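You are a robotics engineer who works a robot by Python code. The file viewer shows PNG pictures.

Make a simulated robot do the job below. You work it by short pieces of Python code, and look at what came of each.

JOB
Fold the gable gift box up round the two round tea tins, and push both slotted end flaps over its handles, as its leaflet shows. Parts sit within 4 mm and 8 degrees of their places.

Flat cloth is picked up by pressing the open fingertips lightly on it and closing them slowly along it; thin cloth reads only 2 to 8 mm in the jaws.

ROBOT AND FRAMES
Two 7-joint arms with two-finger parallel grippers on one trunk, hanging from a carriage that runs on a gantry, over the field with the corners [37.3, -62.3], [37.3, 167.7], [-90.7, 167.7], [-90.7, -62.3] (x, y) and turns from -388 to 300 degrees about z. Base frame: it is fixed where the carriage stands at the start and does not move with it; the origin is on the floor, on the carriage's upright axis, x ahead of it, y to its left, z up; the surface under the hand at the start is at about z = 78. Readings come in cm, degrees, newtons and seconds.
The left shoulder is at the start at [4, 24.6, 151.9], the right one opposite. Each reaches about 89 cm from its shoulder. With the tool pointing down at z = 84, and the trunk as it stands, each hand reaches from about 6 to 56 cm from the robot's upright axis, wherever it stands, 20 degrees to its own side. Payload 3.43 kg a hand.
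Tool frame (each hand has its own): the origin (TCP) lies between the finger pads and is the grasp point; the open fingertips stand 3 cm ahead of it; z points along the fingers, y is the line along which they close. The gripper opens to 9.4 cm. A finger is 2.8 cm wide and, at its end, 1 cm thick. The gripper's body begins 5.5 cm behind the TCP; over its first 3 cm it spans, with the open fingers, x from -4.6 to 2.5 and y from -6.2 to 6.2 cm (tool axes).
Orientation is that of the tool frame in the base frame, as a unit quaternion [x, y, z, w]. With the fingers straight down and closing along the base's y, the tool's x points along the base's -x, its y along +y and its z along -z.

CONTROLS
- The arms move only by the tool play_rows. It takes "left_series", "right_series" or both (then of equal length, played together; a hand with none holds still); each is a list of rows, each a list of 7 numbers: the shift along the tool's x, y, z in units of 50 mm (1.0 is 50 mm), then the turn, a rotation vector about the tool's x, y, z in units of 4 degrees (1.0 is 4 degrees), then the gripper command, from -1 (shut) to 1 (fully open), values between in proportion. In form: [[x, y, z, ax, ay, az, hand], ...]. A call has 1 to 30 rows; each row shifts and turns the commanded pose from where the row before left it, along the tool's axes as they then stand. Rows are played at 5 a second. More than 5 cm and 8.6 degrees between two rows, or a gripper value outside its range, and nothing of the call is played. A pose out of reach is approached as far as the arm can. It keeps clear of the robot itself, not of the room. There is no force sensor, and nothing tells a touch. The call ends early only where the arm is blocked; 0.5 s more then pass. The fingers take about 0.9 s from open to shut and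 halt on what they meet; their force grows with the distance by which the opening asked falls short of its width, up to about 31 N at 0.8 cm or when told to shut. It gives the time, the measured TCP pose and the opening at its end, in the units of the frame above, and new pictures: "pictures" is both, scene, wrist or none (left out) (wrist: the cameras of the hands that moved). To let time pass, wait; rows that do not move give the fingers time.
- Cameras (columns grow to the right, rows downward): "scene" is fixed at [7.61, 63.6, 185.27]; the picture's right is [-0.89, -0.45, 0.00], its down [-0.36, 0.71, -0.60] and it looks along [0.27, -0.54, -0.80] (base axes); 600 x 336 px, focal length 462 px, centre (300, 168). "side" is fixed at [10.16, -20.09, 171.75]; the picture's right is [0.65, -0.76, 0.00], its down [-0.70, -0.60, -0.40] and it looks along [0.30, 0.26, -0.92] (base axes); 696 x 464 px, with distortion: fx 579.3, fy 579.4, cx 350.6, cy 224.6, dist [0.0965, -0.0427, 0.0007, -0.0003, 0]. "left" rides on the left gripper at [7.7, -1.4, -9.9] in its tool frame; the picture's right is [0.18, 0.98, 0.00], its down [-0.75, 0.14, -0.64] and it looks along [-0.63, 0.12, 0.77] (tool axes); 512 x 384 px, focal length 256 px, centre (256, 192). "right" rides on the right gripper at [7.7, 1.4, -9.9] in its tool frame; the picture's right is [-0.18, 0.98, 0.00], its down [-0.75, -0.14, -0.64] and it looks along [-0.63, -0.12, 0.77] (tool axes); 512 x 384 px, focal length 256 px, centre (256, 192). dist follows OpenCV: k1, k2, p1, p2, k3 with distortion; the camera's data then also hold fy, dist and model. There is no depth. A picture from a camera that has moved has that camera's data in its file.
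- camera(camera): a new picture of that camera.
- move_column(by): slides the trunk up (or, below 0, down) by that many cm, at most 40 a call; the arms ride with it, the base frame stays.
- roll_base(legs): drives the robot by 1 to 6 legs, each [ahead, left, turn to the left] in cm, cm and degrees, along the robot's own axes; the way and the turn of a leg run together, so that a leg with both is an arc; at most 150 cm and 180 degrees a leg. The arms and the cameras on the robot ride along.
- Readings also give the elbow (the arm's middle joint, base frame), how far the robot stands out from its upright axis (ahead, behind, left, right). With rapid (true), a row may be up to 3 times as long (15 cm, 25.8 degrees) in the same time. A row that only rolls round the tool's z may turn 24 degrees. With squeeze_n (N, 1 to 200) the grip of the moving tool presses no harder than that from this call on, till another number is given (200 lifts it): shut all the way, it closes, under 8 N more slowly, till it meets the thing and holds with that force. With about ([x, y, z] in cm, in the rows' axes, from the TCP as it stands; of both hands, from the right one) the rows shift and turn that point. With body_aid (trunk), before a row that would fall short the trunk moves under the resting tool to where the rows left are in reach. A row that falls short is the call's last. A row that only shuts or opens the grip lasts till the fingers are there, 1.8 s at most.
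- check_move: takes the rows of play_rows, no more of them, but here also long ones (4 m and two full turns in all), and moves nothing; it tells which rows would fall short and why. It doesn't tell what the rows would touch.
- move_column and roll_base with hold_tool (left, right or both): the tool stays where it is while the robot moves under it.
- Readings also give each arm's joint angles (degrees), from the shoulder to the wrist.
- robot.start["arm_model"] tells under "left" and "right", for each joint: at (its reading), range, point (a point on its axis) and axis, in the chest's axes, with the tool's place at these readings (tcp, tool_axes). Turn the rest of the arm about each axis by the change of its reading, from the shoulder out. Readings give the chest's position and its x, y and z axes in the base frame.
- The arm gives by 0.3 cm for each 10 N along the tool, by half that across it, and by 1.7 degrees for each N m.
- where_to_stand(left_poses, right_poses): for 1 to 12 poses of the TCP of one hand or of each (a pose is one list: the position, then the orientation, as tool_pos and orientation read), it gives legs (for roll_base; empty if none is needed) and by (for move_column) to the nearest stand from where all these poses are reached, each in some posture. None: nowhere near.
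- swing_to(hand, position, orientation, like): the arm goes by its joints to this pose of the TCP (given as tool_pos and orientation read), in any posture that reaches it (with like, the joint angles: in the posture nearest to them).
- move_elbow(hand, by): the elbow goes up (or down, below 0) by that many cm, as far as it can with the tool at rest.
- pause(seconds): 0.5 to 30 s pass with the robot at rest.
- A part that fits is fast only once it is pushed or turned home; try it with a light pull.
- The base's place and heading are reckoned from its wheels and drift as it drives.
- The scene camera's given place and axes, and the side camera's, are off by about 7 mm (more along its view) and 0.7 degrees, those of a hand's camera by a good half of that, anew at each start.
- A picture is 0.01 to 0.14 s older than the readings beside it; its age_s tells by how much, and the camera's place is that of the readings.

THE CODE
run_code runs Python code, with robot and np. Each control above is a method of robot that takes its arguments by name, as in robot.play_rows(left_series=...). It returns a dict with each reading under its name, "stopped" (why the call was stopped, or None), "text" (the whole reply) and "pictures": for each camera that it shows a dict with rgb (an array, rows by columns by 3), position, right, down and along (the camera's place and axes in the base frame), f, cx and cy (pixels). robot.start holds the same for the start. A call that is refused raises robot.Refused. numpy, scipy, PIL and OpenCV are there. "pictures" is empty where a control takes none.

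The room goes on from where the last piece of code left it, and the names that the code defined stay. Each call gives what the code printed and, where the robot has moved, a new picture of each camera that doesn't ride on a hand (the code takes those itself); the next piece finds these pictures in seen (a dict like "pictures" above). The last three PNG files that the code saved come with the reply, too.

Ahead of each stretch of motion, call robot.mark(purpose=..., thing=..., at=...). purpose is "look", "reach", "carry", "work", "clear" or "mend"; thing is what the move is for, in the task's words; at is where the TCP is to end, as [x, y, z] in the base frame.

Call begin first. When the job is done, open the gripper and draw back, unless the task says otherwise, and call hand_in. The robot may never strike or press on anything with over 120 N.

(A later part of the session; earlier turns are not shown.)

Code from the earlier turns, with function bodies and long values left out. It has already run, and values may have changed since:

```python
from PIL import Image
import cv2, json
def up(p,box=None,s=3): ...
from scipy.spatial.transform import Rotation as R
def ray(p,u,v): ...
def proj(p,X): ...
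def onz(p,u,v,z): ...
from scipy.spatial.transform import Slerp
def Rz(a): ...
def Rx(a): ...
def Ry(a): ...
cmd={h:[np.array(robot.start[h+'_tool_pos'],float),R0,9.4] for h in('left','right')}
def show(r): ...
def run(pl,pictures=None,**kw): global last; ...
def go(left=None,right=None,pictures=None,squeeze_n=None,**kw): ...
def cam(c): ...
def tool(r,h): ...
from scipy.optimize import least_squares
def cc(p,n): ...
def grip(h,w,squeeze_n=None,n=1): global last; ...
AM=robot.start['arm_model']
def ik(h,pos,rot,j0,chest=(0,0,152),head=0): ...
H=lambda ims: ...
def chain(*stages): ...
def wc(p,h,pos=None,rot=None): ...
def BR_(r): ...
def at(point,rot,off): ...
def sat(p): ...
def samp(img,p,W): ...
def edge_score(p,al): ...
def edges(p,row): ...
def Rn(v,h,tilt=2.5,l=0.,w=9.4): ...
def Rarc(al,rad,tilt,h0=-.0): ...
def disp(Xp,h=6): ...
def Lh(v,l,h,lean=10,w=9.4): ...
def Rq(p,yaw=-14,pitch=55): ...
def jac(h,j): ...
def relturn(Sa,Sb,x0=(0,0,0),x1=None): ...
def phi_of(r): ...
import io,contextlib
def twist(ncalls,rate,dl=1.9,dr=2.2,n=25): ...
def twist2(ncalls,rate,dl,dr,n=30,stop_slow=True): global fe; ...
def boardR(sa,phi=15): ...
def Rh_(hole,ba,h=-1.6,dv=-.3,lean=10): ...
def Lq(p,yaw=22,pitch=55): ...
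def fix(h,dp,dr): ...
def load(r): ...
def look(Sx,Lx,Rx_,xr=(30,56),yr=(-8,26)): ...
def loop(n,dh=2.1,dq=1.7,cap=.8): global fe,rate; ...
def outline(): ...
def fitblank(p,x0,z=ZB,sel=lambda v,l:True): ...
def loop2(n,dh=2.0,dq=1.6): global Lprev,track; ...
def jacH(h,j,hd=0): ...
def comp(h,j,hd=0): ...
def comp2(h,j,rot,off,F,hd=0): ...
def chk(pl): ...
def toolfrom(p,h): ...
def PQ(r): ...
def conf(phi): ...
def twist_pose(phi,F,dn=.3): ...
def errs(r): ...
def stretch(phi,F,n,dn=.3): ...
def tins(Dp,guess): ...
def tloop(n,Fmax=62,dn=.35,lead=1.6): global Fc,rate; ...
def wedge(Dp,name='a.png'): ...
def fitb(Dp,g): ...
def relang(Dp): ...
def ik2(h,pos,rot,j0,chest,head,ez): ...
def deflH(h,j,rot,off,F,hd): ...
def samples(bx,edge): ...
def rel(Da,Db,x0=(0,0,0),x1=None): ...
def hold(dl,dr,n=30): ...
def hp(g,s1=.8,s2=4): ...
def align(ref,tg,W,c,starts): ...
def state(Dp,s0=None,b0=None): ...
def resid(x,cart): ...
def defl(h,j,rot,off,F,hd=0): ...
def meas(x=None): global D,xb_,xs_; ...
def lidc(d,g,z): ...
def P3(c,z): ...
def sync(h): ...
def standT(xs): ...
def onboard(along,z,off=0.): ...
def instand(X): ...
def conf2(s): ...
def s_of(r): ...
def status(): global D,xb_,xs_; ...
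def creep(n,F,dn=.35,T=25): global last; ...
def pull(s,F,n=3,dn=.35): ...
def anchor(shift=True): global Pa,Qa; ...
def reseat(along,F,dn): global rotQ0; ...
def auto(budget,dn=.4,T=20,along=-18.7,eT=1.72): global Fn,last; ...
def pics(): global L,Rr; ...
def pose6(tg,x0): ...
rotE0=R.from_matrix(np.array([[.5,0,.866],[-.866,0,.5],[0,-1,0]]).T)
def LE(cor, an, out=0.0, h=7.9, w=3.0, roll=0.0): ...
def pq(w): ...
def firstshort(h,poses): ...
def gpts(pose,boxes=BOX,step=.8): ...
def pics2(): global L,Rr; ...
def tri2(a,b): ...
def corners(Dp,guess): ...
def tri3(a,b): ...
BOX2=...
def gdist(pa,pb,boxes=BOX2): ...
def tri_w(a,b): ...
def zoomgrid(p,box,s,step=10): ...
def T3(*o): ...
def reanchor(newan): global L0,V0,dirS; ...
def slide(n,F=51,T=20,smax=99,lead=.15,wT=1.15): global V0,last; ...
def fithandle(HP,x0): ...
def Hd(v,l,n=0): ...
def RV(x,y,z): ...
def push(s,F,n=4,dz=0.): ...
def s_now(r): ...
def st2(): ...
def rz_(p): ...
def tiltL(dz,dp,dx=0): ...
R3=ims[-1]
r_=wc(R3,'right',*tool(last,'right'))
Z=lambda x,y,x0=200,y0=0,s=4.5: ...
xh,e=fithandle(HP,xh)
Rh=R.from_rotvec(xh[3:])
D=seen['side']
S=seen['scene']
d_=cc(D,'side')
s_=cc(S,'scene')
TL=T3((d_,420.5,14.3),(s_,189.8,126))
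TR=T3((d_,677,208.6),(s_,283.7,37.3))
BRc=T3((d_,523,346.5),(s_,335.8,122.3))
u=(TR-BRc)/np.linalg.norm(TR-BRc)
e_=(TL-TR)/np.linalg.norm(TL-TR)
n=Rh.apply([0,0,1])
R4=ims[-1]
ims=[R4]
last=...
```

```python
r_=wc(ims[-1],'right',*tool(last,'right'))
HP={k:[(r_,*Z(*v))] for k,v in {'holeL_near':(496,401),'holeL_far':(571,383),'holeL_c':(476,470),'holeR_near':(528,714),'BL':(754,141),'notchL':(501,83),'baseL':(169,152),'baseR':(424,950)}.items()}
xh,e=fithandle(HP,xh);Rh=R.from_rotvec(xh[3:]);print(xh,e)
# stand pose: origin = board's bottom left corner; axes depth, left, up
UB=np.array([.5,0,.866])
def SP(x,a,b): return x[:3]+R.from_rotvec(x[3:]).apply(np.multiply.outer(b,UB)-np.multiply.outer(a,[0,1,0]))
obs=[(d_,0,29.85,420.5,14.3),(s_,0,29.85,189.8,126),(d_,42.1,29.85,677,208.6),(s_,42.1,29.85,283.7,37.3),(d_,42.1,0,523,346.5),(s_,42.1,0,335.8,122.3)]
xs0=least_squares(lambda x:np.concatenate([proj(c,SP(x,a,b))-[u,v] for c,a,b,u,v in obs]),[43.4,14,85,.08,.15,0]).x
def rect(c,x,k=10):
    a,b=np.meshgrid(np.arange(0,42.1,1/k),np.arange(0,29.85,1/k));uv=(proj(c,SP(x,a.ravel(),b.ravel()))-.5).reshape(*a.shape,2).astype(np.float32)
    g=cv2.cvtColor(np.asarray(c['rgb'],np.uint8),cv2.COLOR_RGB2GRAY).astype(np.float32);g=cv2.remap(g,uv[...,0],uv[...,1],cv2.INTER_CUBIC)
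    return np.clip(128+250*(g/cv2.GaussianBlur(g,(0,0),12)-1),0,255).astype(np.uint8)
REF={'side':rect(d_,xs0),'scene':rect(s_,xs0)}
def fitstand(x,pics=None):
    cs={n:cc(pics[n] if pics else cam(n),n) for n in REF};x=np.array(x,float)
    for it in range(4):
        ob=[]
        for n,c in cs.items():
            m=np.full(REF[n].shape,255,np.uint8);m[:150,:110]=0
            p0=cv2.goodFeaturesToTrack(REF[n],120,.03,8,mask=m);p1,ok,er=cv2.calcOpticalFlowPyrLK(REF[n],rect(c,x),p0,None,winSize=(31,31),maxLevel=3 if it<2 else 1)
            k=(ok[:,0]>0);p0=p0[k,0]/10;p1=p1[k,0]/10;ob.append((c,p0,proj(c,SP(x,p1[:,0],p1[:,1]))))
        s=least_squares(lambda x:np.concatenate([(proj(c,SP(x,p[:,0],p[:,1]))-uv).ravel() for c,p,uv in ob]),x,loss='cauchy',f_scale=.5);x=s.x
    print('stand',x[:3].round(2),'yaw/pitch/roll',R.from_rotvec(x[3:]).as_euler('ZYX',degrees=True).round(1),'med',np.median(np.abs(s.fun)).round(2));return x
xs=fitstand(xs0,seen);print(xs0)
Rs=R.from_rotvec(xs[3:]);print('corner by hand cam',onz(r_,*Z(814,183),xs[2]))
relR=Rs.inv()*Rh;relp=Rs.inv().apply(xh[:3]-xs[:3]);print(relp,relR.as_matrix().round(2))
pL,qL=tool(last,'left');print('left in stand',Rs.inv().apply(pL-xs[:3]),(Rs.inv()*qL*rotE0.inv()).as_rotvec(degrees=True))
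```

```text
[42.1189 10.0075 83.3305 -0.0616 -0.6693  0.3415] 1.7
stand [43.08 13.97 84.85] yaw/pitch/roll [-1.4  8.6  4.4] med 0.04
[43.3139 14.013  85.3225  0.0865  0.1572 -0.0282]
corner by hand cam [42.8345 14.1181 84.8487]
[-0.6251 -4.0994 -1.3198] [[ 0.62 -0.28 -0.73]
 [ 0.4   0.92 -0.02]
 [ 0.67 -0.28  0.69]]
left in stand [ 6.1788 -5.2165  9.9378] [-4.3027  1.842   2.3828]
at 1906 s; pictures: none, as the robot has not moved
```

```python
piv=xs[:3]+[0,-6,-.5]
ims=[ims[-1]];Ps=[tool(last,'right')]
robot.mark(purpose='mend',thing='far handle of the box, wedged in the leaflet stand',at=[39.1,8,83.6])
for k in range(3):
    cl=cmd['left']
    with contextlib.redirect_stdout(io.StringIO()):
        go(right=[[cmd['right'][0]+[.2,0,-.4],None,0]],left=[[piv+Ry(1.5).apply(cl[0]-piv),Ry(1.5)*cl[1],0]],v=.2)
    last=robot.pause(seconds=10);show(last);ims.append(cam('right'));Ps.append(tool(last,'right'));xs=fitstand(xs)
Image.fromarray(H([np.array(up(i,(300,0,430,240),3.1)) for i in ims])).save('a.png')
Image.fromarray(zoomgrid(ims[-1],(200,0,512,240),4.5)).save('b.png')
```

```text
left [50.56  7.89 93.08] err [-0.2563  0.19   -0.0411] rot err [ 0.5 -0.8 -0.4] w 0.85 j [49.1, 32.8, -90.4, 69.7, 1.2, 51.9, -88.5]
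right [38.83  8.01 84.2 ] err [ 0.1412  0.0825 -0.1708] rot err [-0.   0.3  0.5] w 0.0 j [9.7, 0.7, -53.5, 93.7, 42.7, -94.4, 90.3]
t 1917.2 stopped None chest [0.31, 5.81, 133.14]
stand [43.31 13.87 84.45] yaw/pitch/roll [-1.1  8.3  4. ] med 0.04
left [50.92  7.89 92.89] err [-0.1233  0.19   -0.0255] rot err [ 0.2 -0.8 -0.2] w 0.91 j [48.7, 32.2, -89.8, 68.5, 0.8, 52.6, -87.2]
right [38.88  8.1  83.85] err [-0.0088  0.1725 -0.1208] rot err [-0.1  0.2  0.5] w 0.0 j [9.4, 0.3, -52.9, 92.9, 42.5, -93.6, 89.9]
t 1928.9 stopped None chest [0.31, 5.81, 133.14]
stand [43.56 13.82 84.1 ] yaw/pitch/roll [-1.   7.9  3.7] med 0.03
left [51.21  7.92 92.67] err [-0.0548  0.22   -0.034 ] rot err [ 0.  -0.9 -0.4] w 1.0 j [48.6, 31.7, -89.5, 67.4, 0.4, 53.4, -86.2]
right [39.11  7.97 83.37] err [ 0.0212  0.0425 -0.2008] rot err [-0.1  0.2  0.5] w 0.0 j [9.2, -0.4, -52.2, 91.9, 42.2, -92.7, 89.4]
t 1940.7 stopped None chest [0.31, 5.81, 133.14]
stand [43.83 13.85 83.72] yaw/pitch/roll [-1.1  7.2  3.5] med 0.04
at 1941 s; pictures: scene, side, a.png, b.png
```

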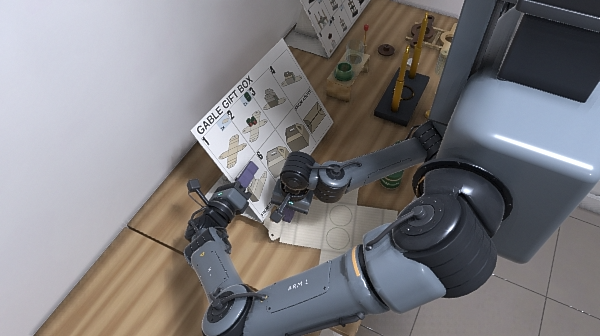

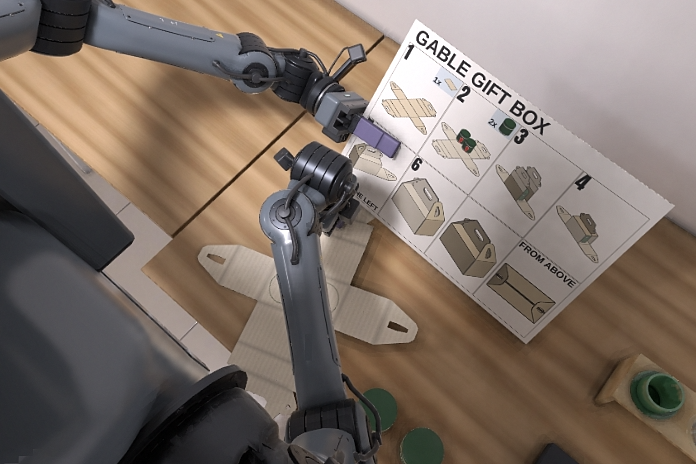

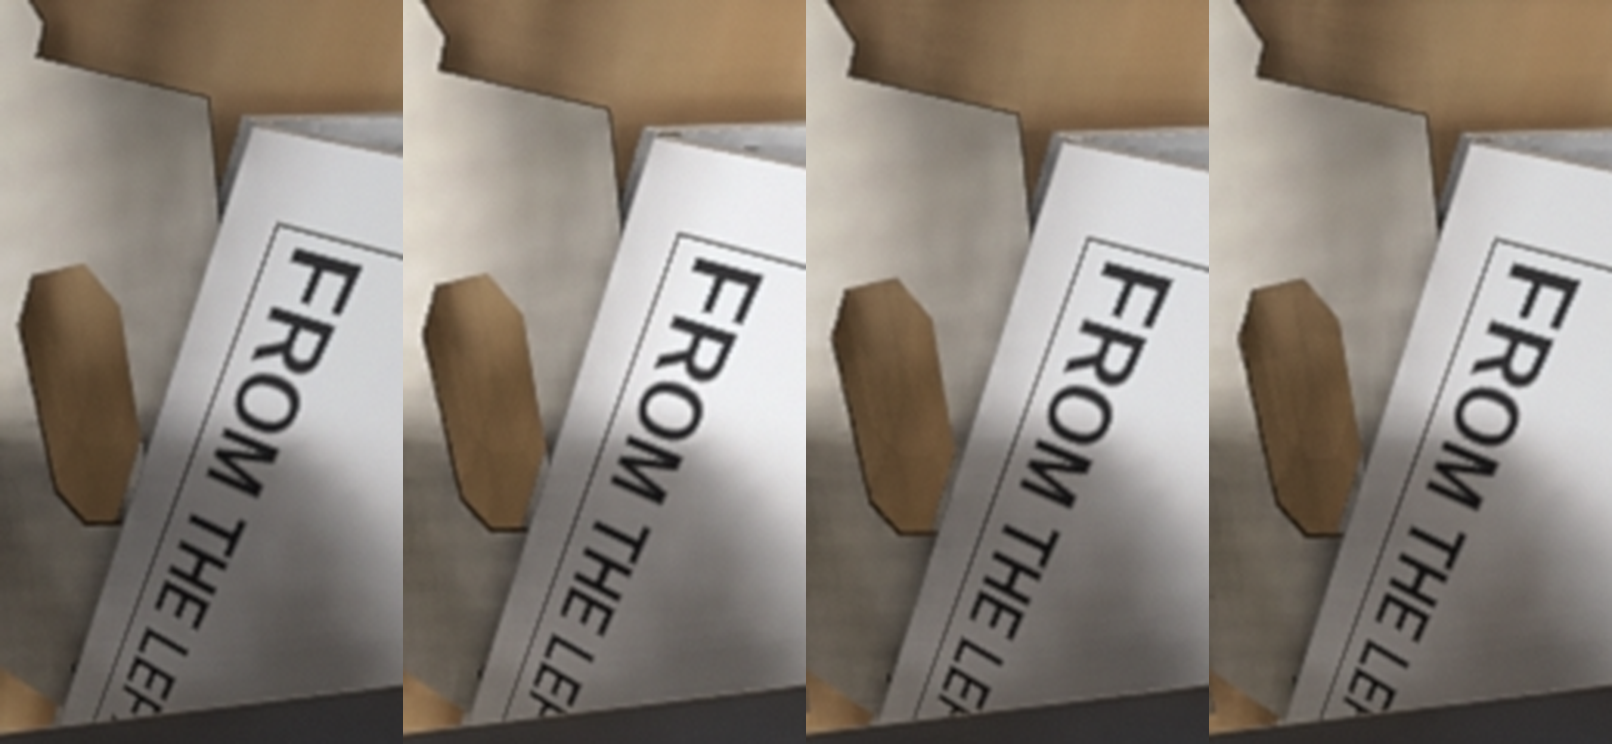

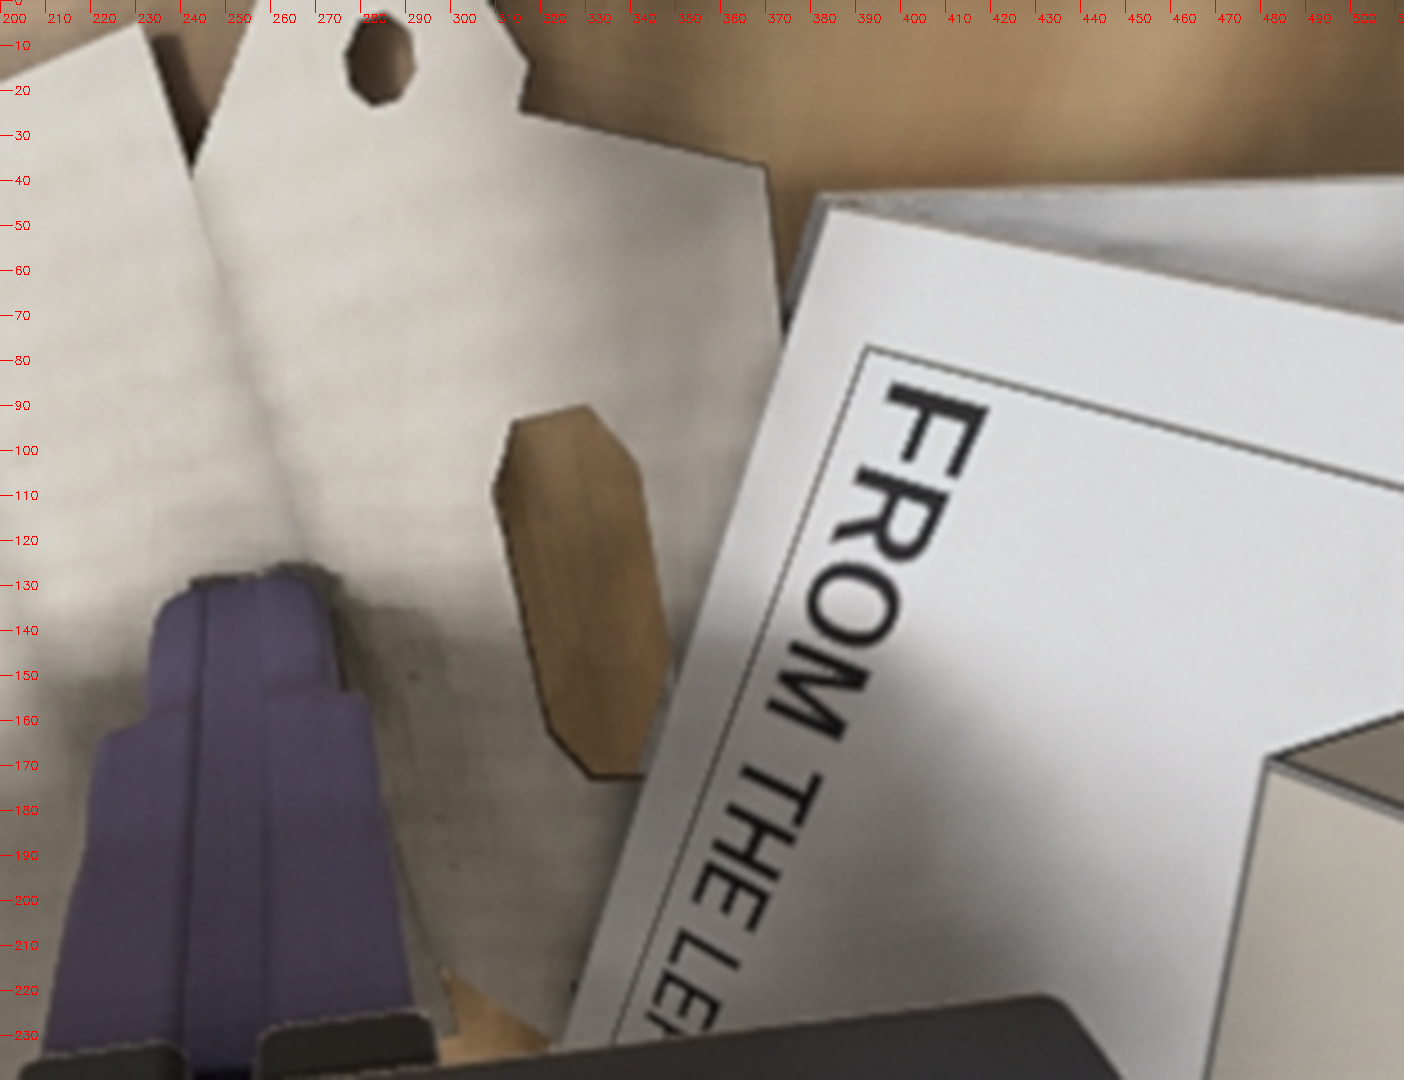

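```python
def SX(o,yaw,pitch,roll): return np.r_[o,R.from_euler('ZYX',[yaw,pitch,roll],degrees=True).as_rotvec()]
def LG(x,b,w=0,out=0.):
    Rs=R.from_rotvec(x[3:]);return [x[:3]+Rs.apply(b*UB+[.866*.2,-5.5+out,-.1]),Rs*rotE0,w]
def holeRot(Rh,gam,tw=0,hook=0):
    # tool x along the handle's l, tool y along v, fingers against its normal; gam turns it back toward the vertical
    M=np.array([[0,1,0],[1,0,0],[0,0,-1.]]).T
    return Rh*Rz(tw)*Ry(gam)*Rx(hook)*R.from_matrix(M)
xf=SX([43.5,13.7,86.0],0,0,10.4);Rsf=R.from_rotvec(xf[3:]);Rhf=Rsf*relR;phf=xf[:3]+Rsf.apply(relp)
for gam in(15,22):
  for W in(8,5):
    rv=holeRot(Rhf,gam,-4);off=np.array([0,W/2+.66,3.]);hp_=phf+Rhf.apply([0,.6,0]);P=at(hp_,rv,off-[0,0,1.6])
    fb=[((-1.5,1.5),(W/2,W/2+1.2),(1,3)),((-1.6,1.6),(W/2,W/2+2.),(-5.5,1)),((-1.6,1.6),(-W/2-2,-W/2),(-5.5,3))]+BOX2[2:]
    def gd2(pr,pl_):
        X=pl_[1].inv().apply(gpts(pr,fb,.4)-pl_[0]);return min(np.linalg.norm(np.maximum(0,np.maximum(np.array(b)[:,0]-X,X-np.array(b)[:,1])),axis=1).min() for b in BOX2)
    e_=Rsf.apply([0,1,0])
    print(gam,W,'TCP',P.round(1),'z',rv.apply([0,0,1]).round(2),'near tip',(P+rv.apply([0,-W/2-1.1,3])).round(1),[[round(gd2([P+s*e_,rv],LG(xf,b)),1) for s in(0,2,4,6,8)] for b in(7.5,8.5)])
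W=8;rv=holeRot(Rhf,18,-4);off=np.array([0,W/2+.66,3.]);P=at(phf+Rhf.apply([0,.6,0]),rv,off-[0,0,1.6])
print(firstshort('right',[[P-4*rv.apply([0,0,1]),rv,W]]+[[P+s*np.array([0,1,0]),rv,W] for s in range(0,9)]))
print(firstshort('left',[LG(xs,7.5),LG(xf,7.5)]+[[LG(xf,7.5)[0]-[0,s,0],LG(xf,7.5)[1],0] for s in range(1,8)]))
ch=last['chest position']
print(ik('right',P,rv,np.array(last['right_joint angles']),ch),AM['right']['range'])
print(last['right_elbow'] if 'right_elbow' in last else [k for k in last])
```

```text
15 8 TCP [38.2  9.3 82.6] z [ 0.54  0.08 -0.84] near tip [35.7  8.3 77.3] [[np.float64(3.4), np.float64(2.7), np.float64(2.0), np.float64(1.5), np.float64(1.5)], [np.float64(4.3), np.float64(3.5), np.float64(2.8), np.float64(2.4), np.float64(2.4)]]
15 5 TCP [39.4  9.6 83.4] z [ 0.54  0.08 -0.84] near tip [38.1  9.  78.9] [[np.float64(2.0), np.float64(1.4), np.float64(0.7), np.float64(0.7), np.float64(1.3)], [np.float64(2.8), np.float64(2.2), np.float64(1.6), np.float64(1.6), np.float64(1.8)]]
22 8 TCP [38.   9.3 83.1] z [ 0.43  0.05 -0.9 ] near tip [34.9  8.2 78.2] [[np.float64(2.5), np.float64(1.8), np.float64(1.2), np.float64(1.0), np.float64(1.0)], [np.float64(3.3), np.float64(2.6), np.float64(2.0), np.float64(1.9), np.float64(1.9)]]
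22 5 TCP [39.4  9.6 83.8] z [ 0.43  0.05 -0.9 ] near tip [37.5  8.9 79.5] [[np.float64(1.0), np.float64(0.4), np.float64(0.0), np.float64(0.2), np.float64(0.4)], [np.float64(1.8), np.float64(1.2), np.float64(0.6), np.float64(0.7), np.float64(0.9)]]
None
None
(array([ 10.7996,   9.6471, -70.6929,  97.15  ,  48.4967, -72.2057,  98.5086]), np.float64(0.0010356023315981945)) [[-66.0, 170.0], [-23.0, 147.0], [-147.0, 147.0], [2.0, 144.0], [-84.0, 84.0], [-115.0, 115.0], [-172.0, 172.0]]
[11.68, -16.21, 99.79]
at 1944 s; pictures: scene, side
```

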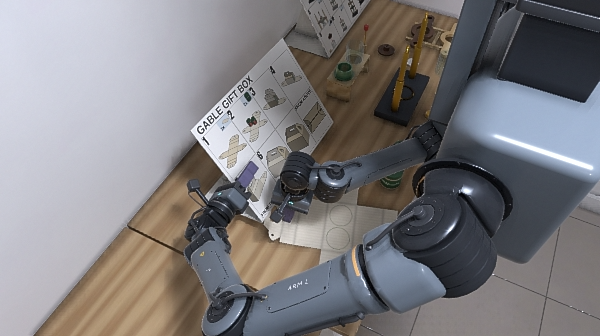

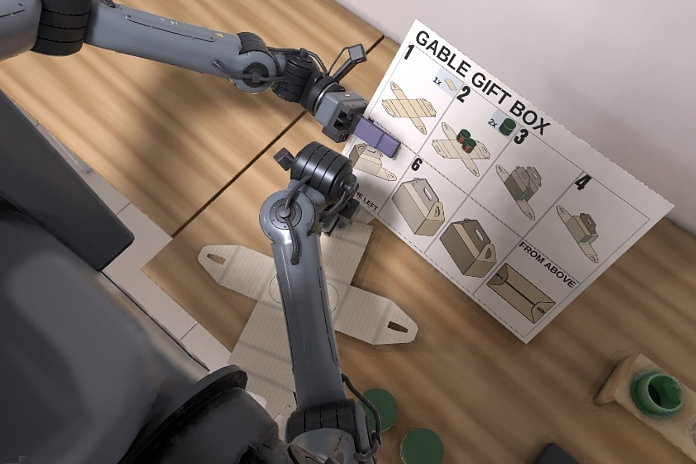

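```python
xf=SX([43.5,13.7,87.0],0,0,11.9);Rsf=R.from_rotvec(xf[3:]);Rhf=Rsf*relR;phf=xf[:3]+Rsf.apply(relp)
WH=7.;rotV=holeRot(Rhf,18,-4);offF=np.array([0,WH/2+.66,3.]);P=at(phf+Rhf.apply([0,.6,0]),rotV,offF-[0,0,1.6]);zt=rotV.apply([0,0,1])
pre=[P-4.2*zt,rotV,WH];print(pre[0])
xd=SX([43.6,13.85,83.1],-1,6,3.8);Rd=R.from_rotvec(xd[3:])
Ld=[xd[:3]+Rd.apply([6.18,-5.22,9.94]),Rd*R.from_rotvec(np.radians([-4.3,0,2.4]))*rotE0,0]
robot.mark(purpose='mend',thing='leaflet stand that holds the far handle fast',at=LG(xd,7.8)[0].round(1).tolist())
cl=cmd['left'];Lm=[(cl[0]+Ld[0])/2,Slerp([0,1],R.concatenate([cl[1],Ld[1]]))(.5),0]
pl=chain(({'right':[[cmd['right'][0]+[-1,0,2.8],None,0],pre],'left':[Lm,Ld]},dict(v=1.,w=3)))
if chk(pl):
    run(pl);grip('left',1.5);xs=fitstand(xs)
    print(LG(xs,7.8)[0],cmd['left'][0],gdist(LG(xs,7.8),pre))
```

```text
[36.4651  9.0875 87.577 ]
12 every row is in reach
left [50.46  7.98 92.01] err [-0.1832  0.1211  0.0362] rot err [ 0.6  0.7 -1. ] w 0.72 j [49.0, 31.7, -92.1, 67.3, 3.2, 53.6, -92.8]
right [36.37  9.15 87.38] err [-0.0951  0.0625 -0.197 ] rot err [0.2 0.2 0.7] w 7.04 j [18.8, 14.8, -80.3, 106.6, 52.0, -81.0, 104.5]
t 1947.0 stopped None chest [0.3, 5.81, 133.14]
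left [50.47  7.99 92.04] err [-0.1732  0.1311  0.0662] rot err [ 0.7  0.7 -0.6] w 1.54 j [48.9, 31.9, -91.9, 67.7, 3.3, 53.1, -92.8]
right [36.41  9.14 87.39] err [-0.0551  0.0525 -0.187 ] rot err [0.2 0.2 0.7] w 7.04 j [18.7, 14.8, -80.2, 106.6, 51.9, -81.1, 104.4]
t 1947.8 stopped None chest [0.31, 5.81, 133.14]
stand [42.69 13.52 82.54] yaw/pitch/roll [-0.1  9.1  1. ] med 0.04
[47.7393  7.8968 88.372 ] [50.6432  7.8589 91.9738] 4.871411599293737
at 1948 s; pictures: scene, side
```

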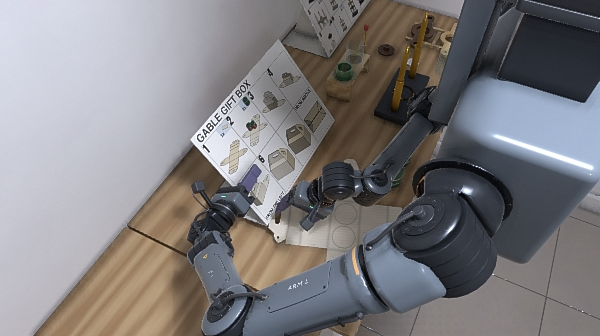

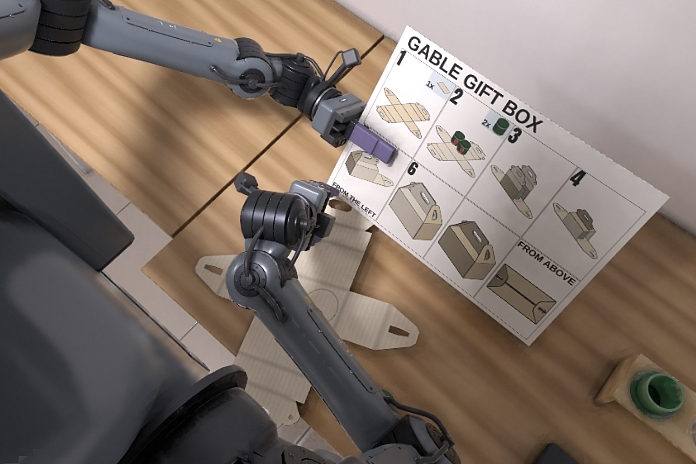

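```python
xs=fitstand(xs)
g=LG(xs,7.8,1.8,.05)
robot.mark(purpose='mend',thing='leaflet stand that holds the far handle fast',at=LG(xf,7.8)[0].round(1).tolist())
go(left=[g],v=1.2);grip('left',0)
xs=fitstand(xs);Rs=R.from_rotvec(xs[3:]);pL,qL=tool(last,'left');gp,gr=Rs.inv().apply(pL-xs[:3]),Rs.inv()*qL;print(gp,(gr*rotE0.inv()).as_rotvec(degrees=True))
def LS(x): Rs=R.from_rotvec(x[3:]);return [x[:3]+Rs.apply(gp),Rs*gr,0]
xm=SX([43.,13.6,84.8],0,5,6.2)
pl=chain(({'left':[LS(xm),LS(xf)]},dict(v=.8,w=2)))
if chk(pl): run(pl)
last=robot.pause(seconds=1);xs=fitstand(xf)
Ra=cam('right');Pa=tool(last,'right')
Image.fromarray(zoomgrid(Ra,(200,20,512,260),4.5)).save('b.png')
```

```text
stand [41.92 13.21 82.35] yaw/pitch/roll [ 0.9 10.8 -0.1] med 0.04
left [47.17  8.31 88.23] err [-0.0769  0.4604  0.0992] rot err [ 0.6  0.7 -0.7] w 2.22 j [44.7, 31.5, -92.6, 66.6, 3.6, 54.2, -92.4]
right [36.35  9.17 87.24] err [-0.1151  0.0825 -0.337 ] rot err [0.3 0.2 0.7] w 7.04 j [18.7, 14.7, -80.1, 106.6, 51.9, -81.0, 104.4]
t 1952.9 stopped None chest [0.32, 5.81, 133.14]
left [47.08  8.19 88.23] err [-0.1669  0.3404  0.0992] rot err [ 0.8  0.2 -0.6] w 0.72 j [44.7, 31.7, -92.8, 67.1, 3.8, 53.7, -92.8]
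right [36.37  9.17 87.24] err [-0.0951  0.0825 -0.337 ] rot err [0.2 0.2 0.7] w 7.04 j [18.7, 14.7, -80.1, 106.6, 51.9, -81.0, 104.4]
t 1954.1 stopped None chest [0.32, 5.82, 133.14]
stand [41.37 13.09 82.45] yaw/pitch/roll [ 1.  11.1 -0.1] med 0.04
[ 4.4096 -5.0098  6.7469] [ 0.9653 -0.169  -0.5615]
11 every row is in reach
left [47.7   7.63 92.6 ] err [-0.2096  0.2233  0.0311] rot err [-0.5  0.3 -0.9] w 0.72 j [58.0, 37.4, -100.9, 81.4, -2.6, 39.8, -99.8]
right [36.35  9.14 87.24] err [-0.1151  0.0525 -0.337 ] rot err [0.2 0.2 0.7] w 7.04 j [18.7, 14.7, -80.1, 106.6, 51.9, -81.0, 104.4]
t 1957.9 stopped None chest [0.32, 5.79, 133.14]
stand [43.48 13.94 87.16] yaw/pitch/roll [-1.   0.6 11.4] med 0.06
at 1959 s; pictures: scene, side, b.png
```

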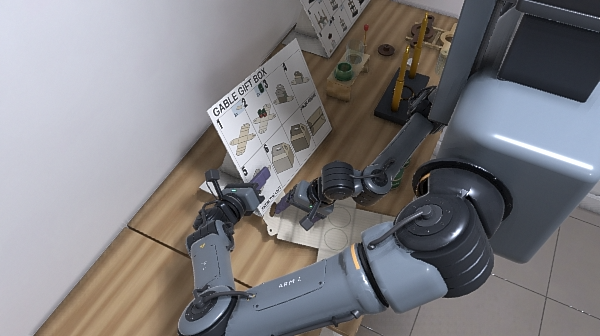

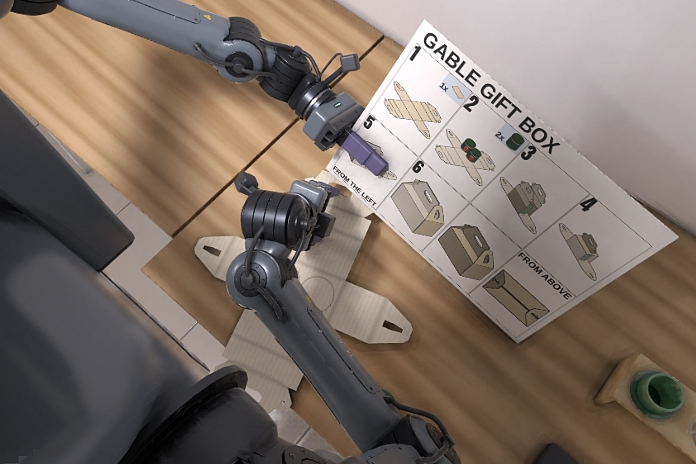

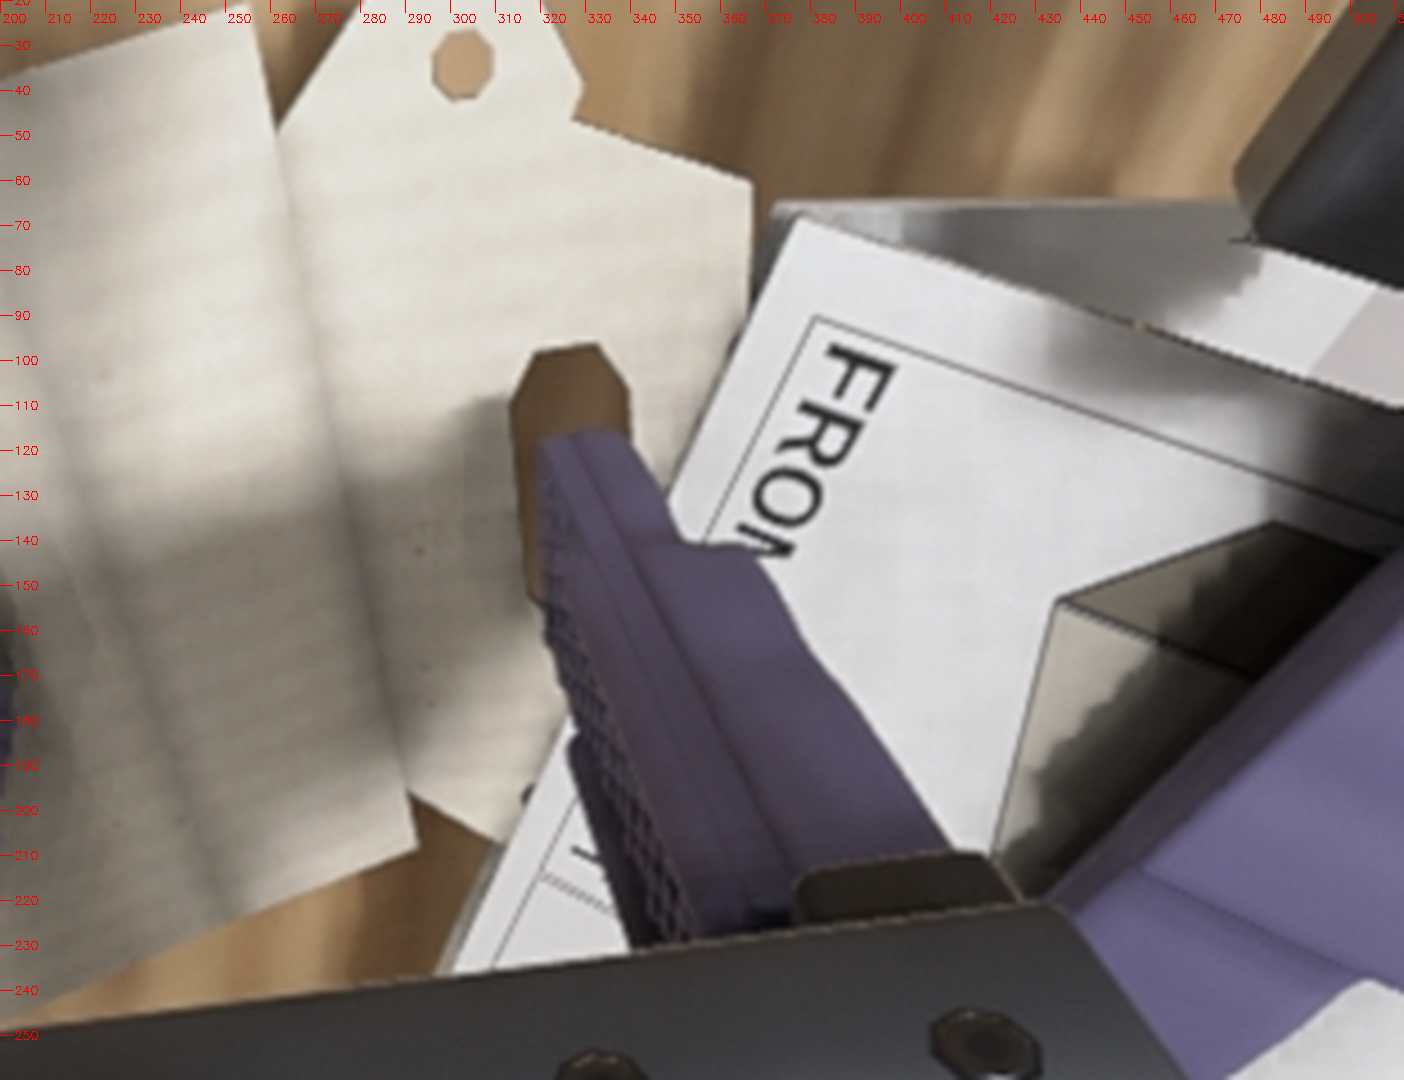

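```python
r_=wc(Ra,'right',*Pa);Z=lambda x,y,x0=200,y0=20,s=4.5:(x0+x/s,y0+y/s)
HP={k:[(r_,*Z(*v))] for k,v in {'holeL_near':(534,353),'holeL_far':(598,343),'holeL_c':(510,403),'holeR_near':(527,595),'BL':(753,182),'notchL':(571,119),'baseL':(277,129),'baseR':(407,790),'smallL':(463,65)}.items()}
xh,e=fithandle(HP,np.r_[phf,Rhf.as_rotvec()]);Rh=R.from_rotvec(xh[3:]);print(xh,e,phf)
print('in tool',[(k,Pa[1].inv().apply(Hd(*v)-Pa[0]).round(2)) for k,v in {'nL':(17.75,2.17),'fL':(18.55,2.17),'cL':(17.35,1.5),'cR':(17.35,-1.5),'tL':(18.92,1.5),'tR':(18.92,-1.5),'crease':(14.75,0)}.items()])
print((Pa[1].inv()*Rh).as_matrix().round(2))
Rs=R.from_rotvec(xs[3:]);print('stand edge in tool',[Pa[1].inv().apply(SP(xs,a,0)-Pa[0]).round(2) for a in(0,2,4,6)])
print('corner px',proj(r_,xs[:3]),Z(797,215))
print('rel',Rs.inv().apply(xh[:3]-xs[:3]),(Rs.inv()*Rh).as_matrix().round(2))
# where the finger's tip corners project
for y in(WH/2+.16,WH/2+1.16):
    for z in (3,1.1): print(y,z,proj(r_,Pa[0]+Pa[1].apply([1.4,y,z])).round(1))
print(Z(540,438),Z(628,440),Z(682,540),Z(750,548))
```

```text
[42.7356 10.1571 85.0878  0.0052 -0.9001  0.2876] 0.7 [42.8749  9.9608 84.8632]
in tool [('nL', array([1.58, 4.05, 5.38])), ('fL', array([1.63, 4.79, 5.09])), ('cL', array([0.89, 3.71, 5.47])), ('cR', array([-2.1 ,  3.83,  5.25])), ('tL', array([0.99, 5.17, 4.91])), ('tR', array([-2.  ,  5.29,  4.68])), ('crease', array([-0.78,  1.35,  6.3 ]))]
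[[ 0.07  1.    0.06]
 [ 0.93 -0.04 -0.36]
 [-0.36  0.08 -0.93]]
stand edge in tool [array([2.85, 7.03, 4.03]), array([0.97, 6.34, 4.16]), array([-0.9 ,  5.66,  4.28]), array([-2.78,  4.98,  4.41])]
corner px [382.2304  72.1499] (377.1111111111111, 67.77777777777777)
rel [-0.6622 -4.1269 -1.2871] [[ 0.57 -0.26 -0.78]
 [ 0.4   0.92 -0.01]
 [ 0.71 -0.3   0.63]]
3.66 3 [320.2 118.9]
3.66 1.1 [328.  135.7]
4.66 3 [339.4 115.5]
4.66 1.1 [349.7 132.1]
(320.0, 117.33333333333333) (339.55555555555554, 117.77777777777777) (351.55555555555554, 140.0) (366.66666666666663, 141.77777777777777)
at 1959 s; pictures: none, as the robot has not moved
```

```python
ims=[Ra]
for k in range(2):
    last=robot.pause(seconds=15);ims.append(cam('right'))
Image.fromarray(H([np.array(up(i,(240,20,400,240),3.3)) for i in ims])).save('a.png');xs=fitstand(xs)
```

```text
stand [43.48 13.98 87.16] yaw/pitch/roll [-0.9  0.5 11.4] med 0.06
at 1993 s; pictures: scene, side, a.png
```

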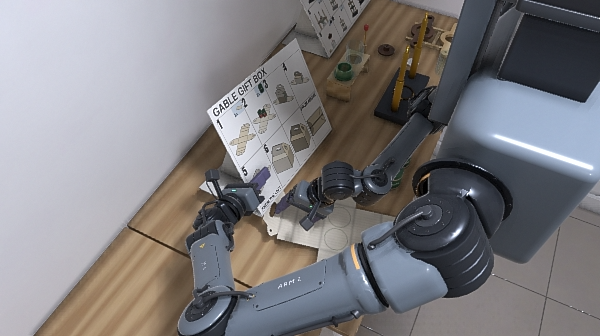

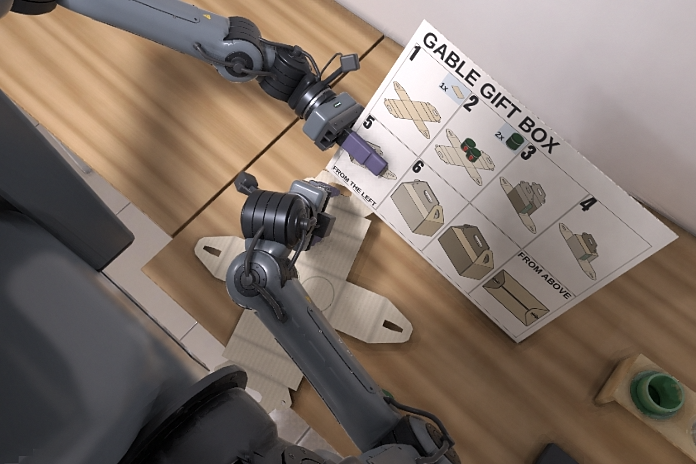

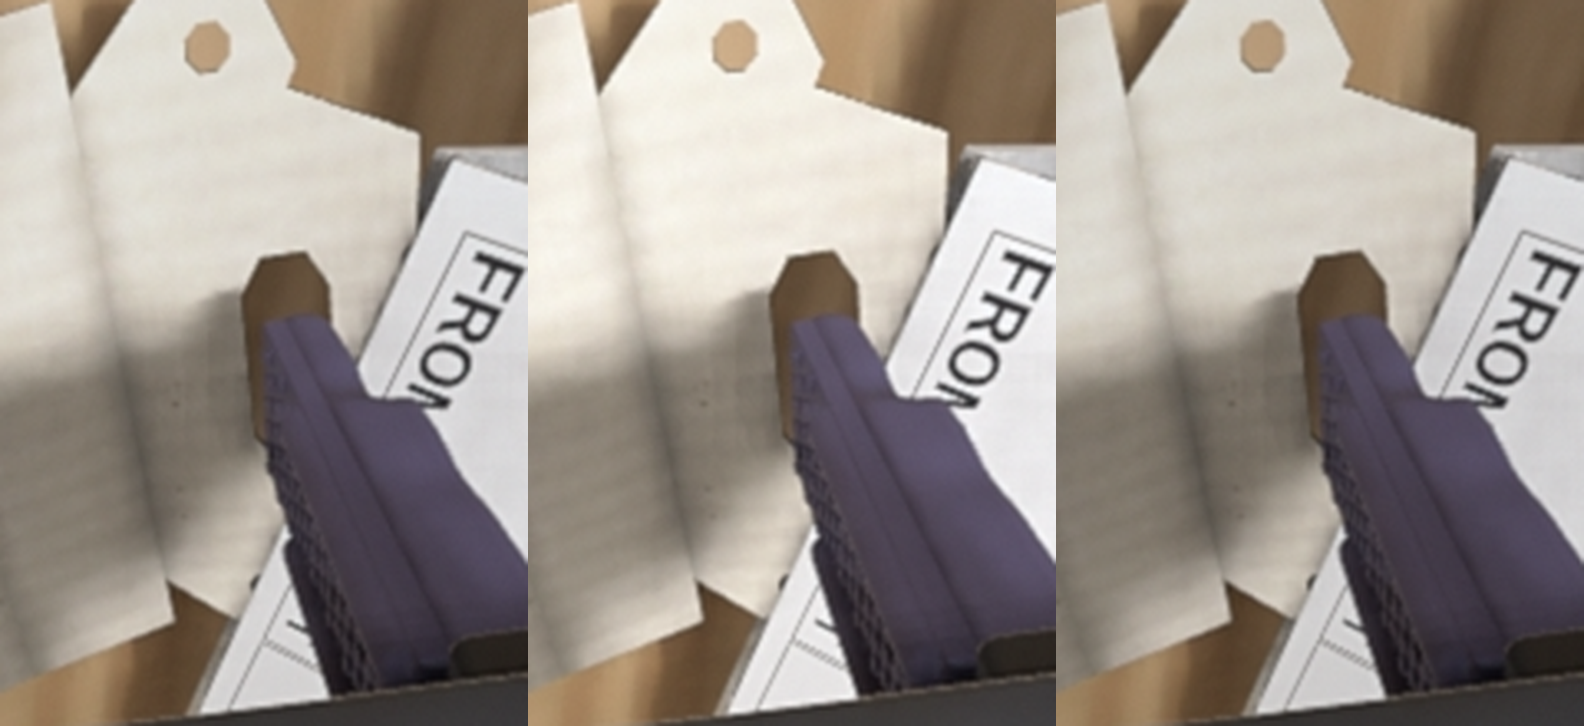

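```python
def ontool(c,P,u,v,ax,val):
    o,d=ray(c,u,v);o=P[1].inv().apply(o-P[0]);d=P[1].inv().apply(d);return (o+d*(val-o[ax])/d[ax]).round(2)
for q in[(540,438),(628,440),(682,540),(750,548),(810,655),(950,850)]: print([ontool(r_,Pa,*Z(*q),0,x) for x in(1.4,1.1)])
Rs=R.from_rotvec(xs[3:]);xsc=xs.copy()
o,d=ray(r_,*Z(797,215));t=(xs[:3]-o)@d/(d@d);xsc[:3]=o+t*d;print('corner',xsc[:3])
relR=Rs.inv()*Rh;relp=Rs.inv().apply(xh[:3]-xsc[:3]);print(relp)
pL,qL=tool(last,'left');gp,gr=Rs.inv().apply(cmd['left'][0]-xsc[:3]),Rs.inv()*cmd['left'][1]
xf=SX([43.4,13.9,88.3],-.5,0,13.2);Rsf=R.from_rotvec(xf[3:]);Rhf=Rsf*relR;phf=xf[:3]+Rsf.apply(relp)
nB=Rsf.apply([-.866,0,.5])
for gam,tw,W in((5,-5,6),(0,-5,6),(8,-7,6),(3,-7,5.5)):
    rv=holeRot(Rhf,gam,tw);off=np.array([0,W/2+.66,3.]);P=at(phf+Rhf.apply([0,2.1,0]),rv,off+[1.4,0,-1.6])
    stp=[P+rv.apply([x,W/2+1.8,.7]) for x in(-1.4,1.4)];tp=[P+rv.apply([x,W/2+y,1.4]) for x in(-1.4,1.4) for y in(.16,1.16)]
    print(gam,tw,W,P.round(1),'near tip',(P+rv.apply([0,-W/2-1.1,3])).round(1),'step over board',[round((s-xf[:3])@nB,2) for s in stp],'over card',[round(Rhf.inv().apply(s-phf)[2],2) for s in stp],'v',[round(Rhf.inv().apply(s-phf)[0],2) for s in tp],'edge',round(Rsf.inv().apply(tp[1]-xf[:3])@UB,2))
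print(firstshort('right',[[P-3*rv.apply([0,0,1]),rv,W]]+[[P+s*np.array([0,.5,.24]),rv,W] for s in range(0,9)]))
print(firstshort('left',[LS(xf)]+[[LS(xf)[0]-[0,s,0],LS(xf)[1],0] for s in range(1,7)]))
print(ik('right',P,rv,np.array(last['right_joint angles']),last['chest position']))
```

```text
[array([1.4 , 3.69, 3.19]), array([1.1 , 3.8 , 3.82])]
[array([1.4 , 4.6 , 2.74]), array([1.1 , 4.76, 3.35])]
[array([1.4 , 4.54, 0.38]), array([1.1 , 4.69, 0.87])]
[array([1.4 , 5.08, 0.03]), array([1.1 , 5.26, 0.51])]
[array([ 1.4 ,  4.98, -1.79]), array([ 1.1 ,  5.16, -1.4 ])]
[array([ 1.4 ,  5.04, -4.19]), array([ 1.1 ,  5.22, -3.92])]
corner [43.3109 14.1094 86.9112]
[-0.4927 -4.2436 -1.0126]
5 -5 6 [39.2  9.9 84.5] near tip [38.6  9.7 79.4] step over board [np.float64(0.32), np.float64(0.49)] over card [np.float64(0.6), np.float64(0.6)] v [np.float64(-0.74), np.float64(0.25), np.float64(-0.5), np.float64(0.5)] edge -0.61
0 -5 6 [39.4  9.9 84.2] near tip [39.2  9.8 79.1] step over board [np.float64(0.43), np.float64(0.6)] over card [np.float64(0.7), np.float64(0.7)] v [np.float64(-0.74), np.float64(0.25), np.float64(-0.5), np.float64(0.5)] edge -0.6
8 -7 6 [39.1 10.  84.6] near tip [38.2  9.9 79.6] step over board [np.float64(0.26), np.float64(0.43)] over card [np.float64(0.53), np.float64(0.53)] v [np.float64(-0.83), np.float64(0.15), np.float64(-0.49), np.float64(0.49)] edge -0.71
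3 -7 5.5 [39.4 10.1 84.5] near tip [39.1 10.1 79.6] step over board [np.float64(0.37), np.float64(0.54)] over card [np.float64(0.64), np.float64(0.64)] v [np.float64(-0.84), np.float64(0.15), np.float64(-0.5), np.float64(0.5)] edge -0.7
None
None
(array([  5.7348,   9.7315, -72.1619,  96.6441,  56.181 , -47.4984,  97.8315]), np.float64(0.0011656495313855833))
at 1997 s; pictures: scene, side
```

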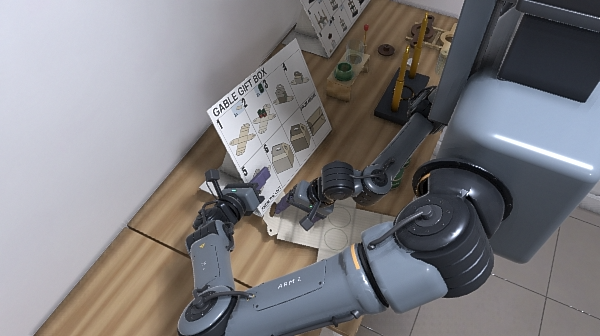

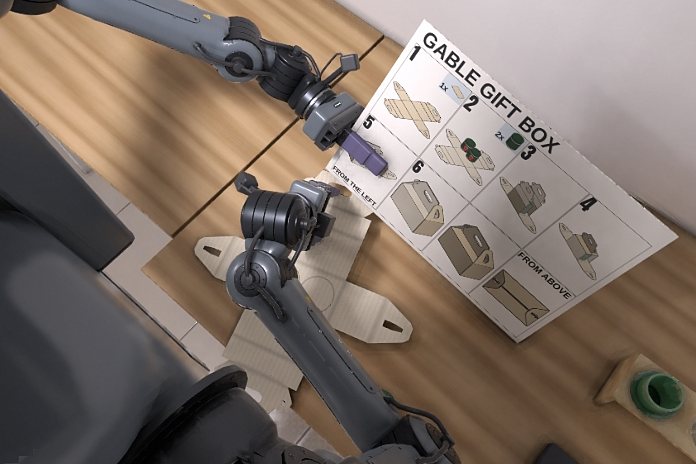

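```python
WH=6.;rotV=holeRot(Rhf,13,-4);offF=np.array([0,WH/2+.66,3.]);zt=rotV.apply([0,0,1])
P=at(phf+Rhf.apply([0,1.9,0]),rotV,offF+[1.4,0,-1.5]);pre=[P-2.5*zt,rotV,WH];print(P,pre[0],gdist(pre,LS(xf)))
robot.mark(purpose='mend',thing='far handle of the box, wedged in the leaflet stand',at=P.round(1).tolist())
pl=chain(({'left':[LS(xf)],'right':[pre]},dict(v=.8,w=2.5)))
if chk(pl): run(pl)
last=robot.pause(seconds=1);xs=fitstand(xf)
Ra=cam('right');Pa=tool(last,'right')
Image.fromarray(zoomgrid(Ra,(200,0,512,240),4.5)).save('b.png')
```

```text
[39.001   9.6194 85.0717] [37.443   9.3411 87.007 ] 4.408523267628086
6 every row is in reach
left [47.91  7.12 93.67] err [-0.0851  0.0667 -0.1156] rot err [-0.5  0.5 -0.4] w 0.72 j [59.5, 38.3, -100.9, 84.4, -3.8, 36.0, -99.3]
right [37.42  9.47 86.84] err [-0.023   0.1289 -0.167 ] rot err [0.4 0.9 1. ] w 6.04 j [22.4, 16.0, -87.8, 104.5, 57.1, -72.6, 108.6]
t 1998.3 stopped None chest [0.31, 5.81, 133.14]
stand [43.57 13.6  88.37] yaw/pitch/roll [ 0.3  0.1 13.1] med 0.07
at 2000 s; pictures: scene, side, b.png
```

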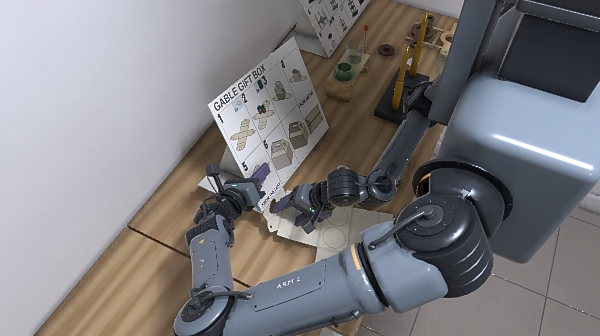

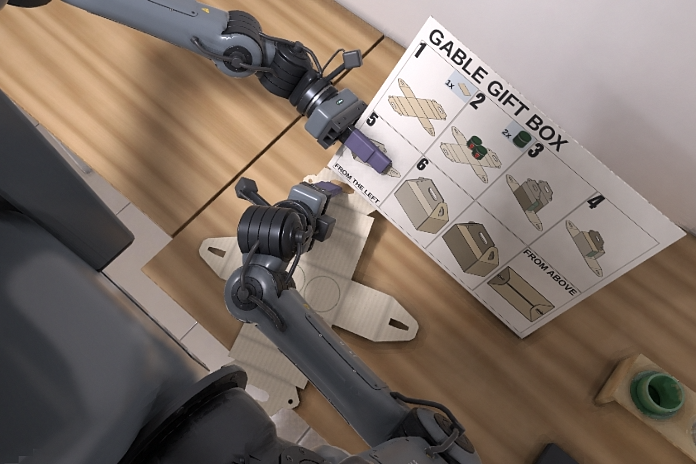

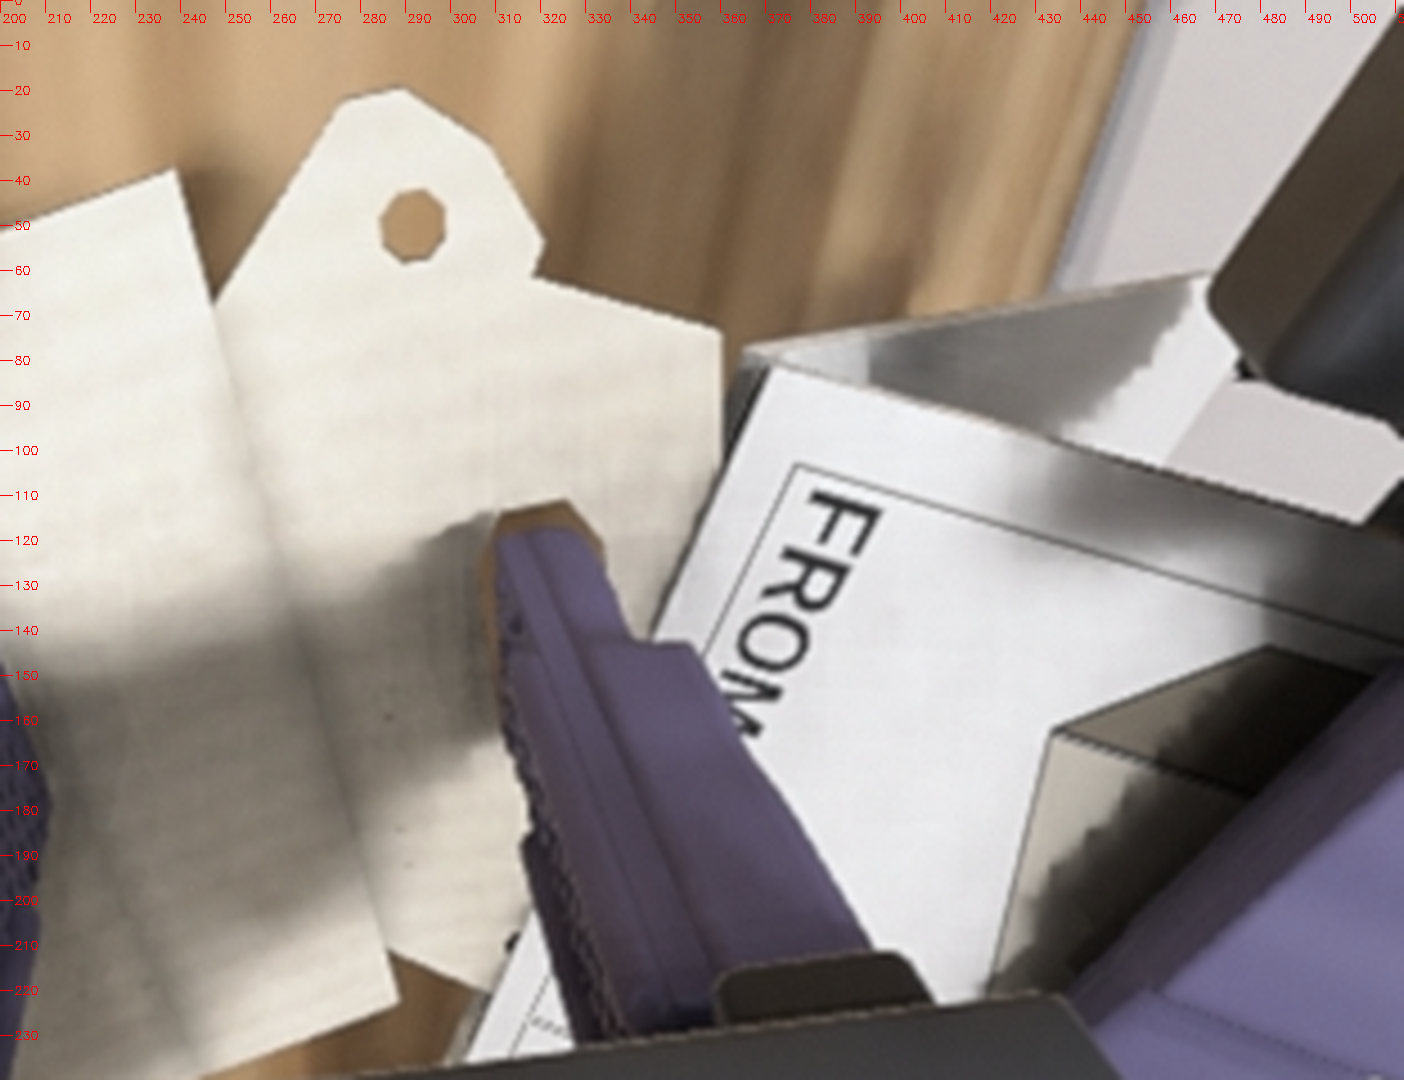

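```python
r_=wc(Ra,'right',*Pa);Z=lambda x,y,x0=200,y0=0,s=4.5:(x0+x/s,y0+y/s)
HP={k:[(r_,*Z(*v))] for k,v in {'holeL_near':(501,511),'holeL_far':(567,498),'holeL_c':(478,565),'BL':(722,331),'notchL':(532,275),'baseL':(214,305),'baseR':(387,947),'smallL':(413,226)}.items()}
xh,e=fithandle(HP,np.r_[phf,Rhf.as_rotvec()]);Rh=R.from_rotvec(xh[3:]);print(xh,e,phf)
T={k:Pa[1].inv().apply(Hd(*v)-Pa[0]).round(2) for k,v in {'nL':(17.75,2.17),'fL':(18.55,2.17),'cL':(17.35,1.5),'cR':(17.35,-1.5),'tL':(18.92,1.5),'tR':(18.92,-1.5),'crease':(14.75,0)}.items()};print(T)
print((Pa[1].inv()*Rh).as_matrix().round(2));print('finger y',WH/2+.16,WH/2+1.16)
Rs=R.from_rotvec(xs[3:]);print('rel',Rs.inv().apply(xh[:3]-xs[:3]),(Rs.inv()*Rh).as_matrix().round(2))
```

```text
[43.1079  9.8859 86.1426  0.0346 -0.8854  0.2991] 0.7 [42.8733 10.0042 86.3452]
{'nL': array([1.23, 3.42, 4.21]), 'fL': array([1.3 , 4.2 , 4.05]), 'cL': array([0.53, 3.08, 4.28]), 'cR': array([-2.46,  3.31,  4.19]), 'tL': array([0.66, 4.61, 3.95]), 'tR': array([-2.33,  4.84,  3.86]), 'crease': array([-1.18,  0.66,  4.77])}
[[ 0.08  1.    0.01]
 [ 0.97 -0.08 -0.21]
 [-0.21  0.03 -0.98]]
finger y 3.16 4.16
rel [-0.4764 -4.1211 -1.3315] [[ 0.59 -0.27 -0.76]
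 [ 0.41  0.91 -0.  ]
 [ 0.69 -0.31  0.65]]
at 2000 s; pictures: none, as the robot has not moved
```

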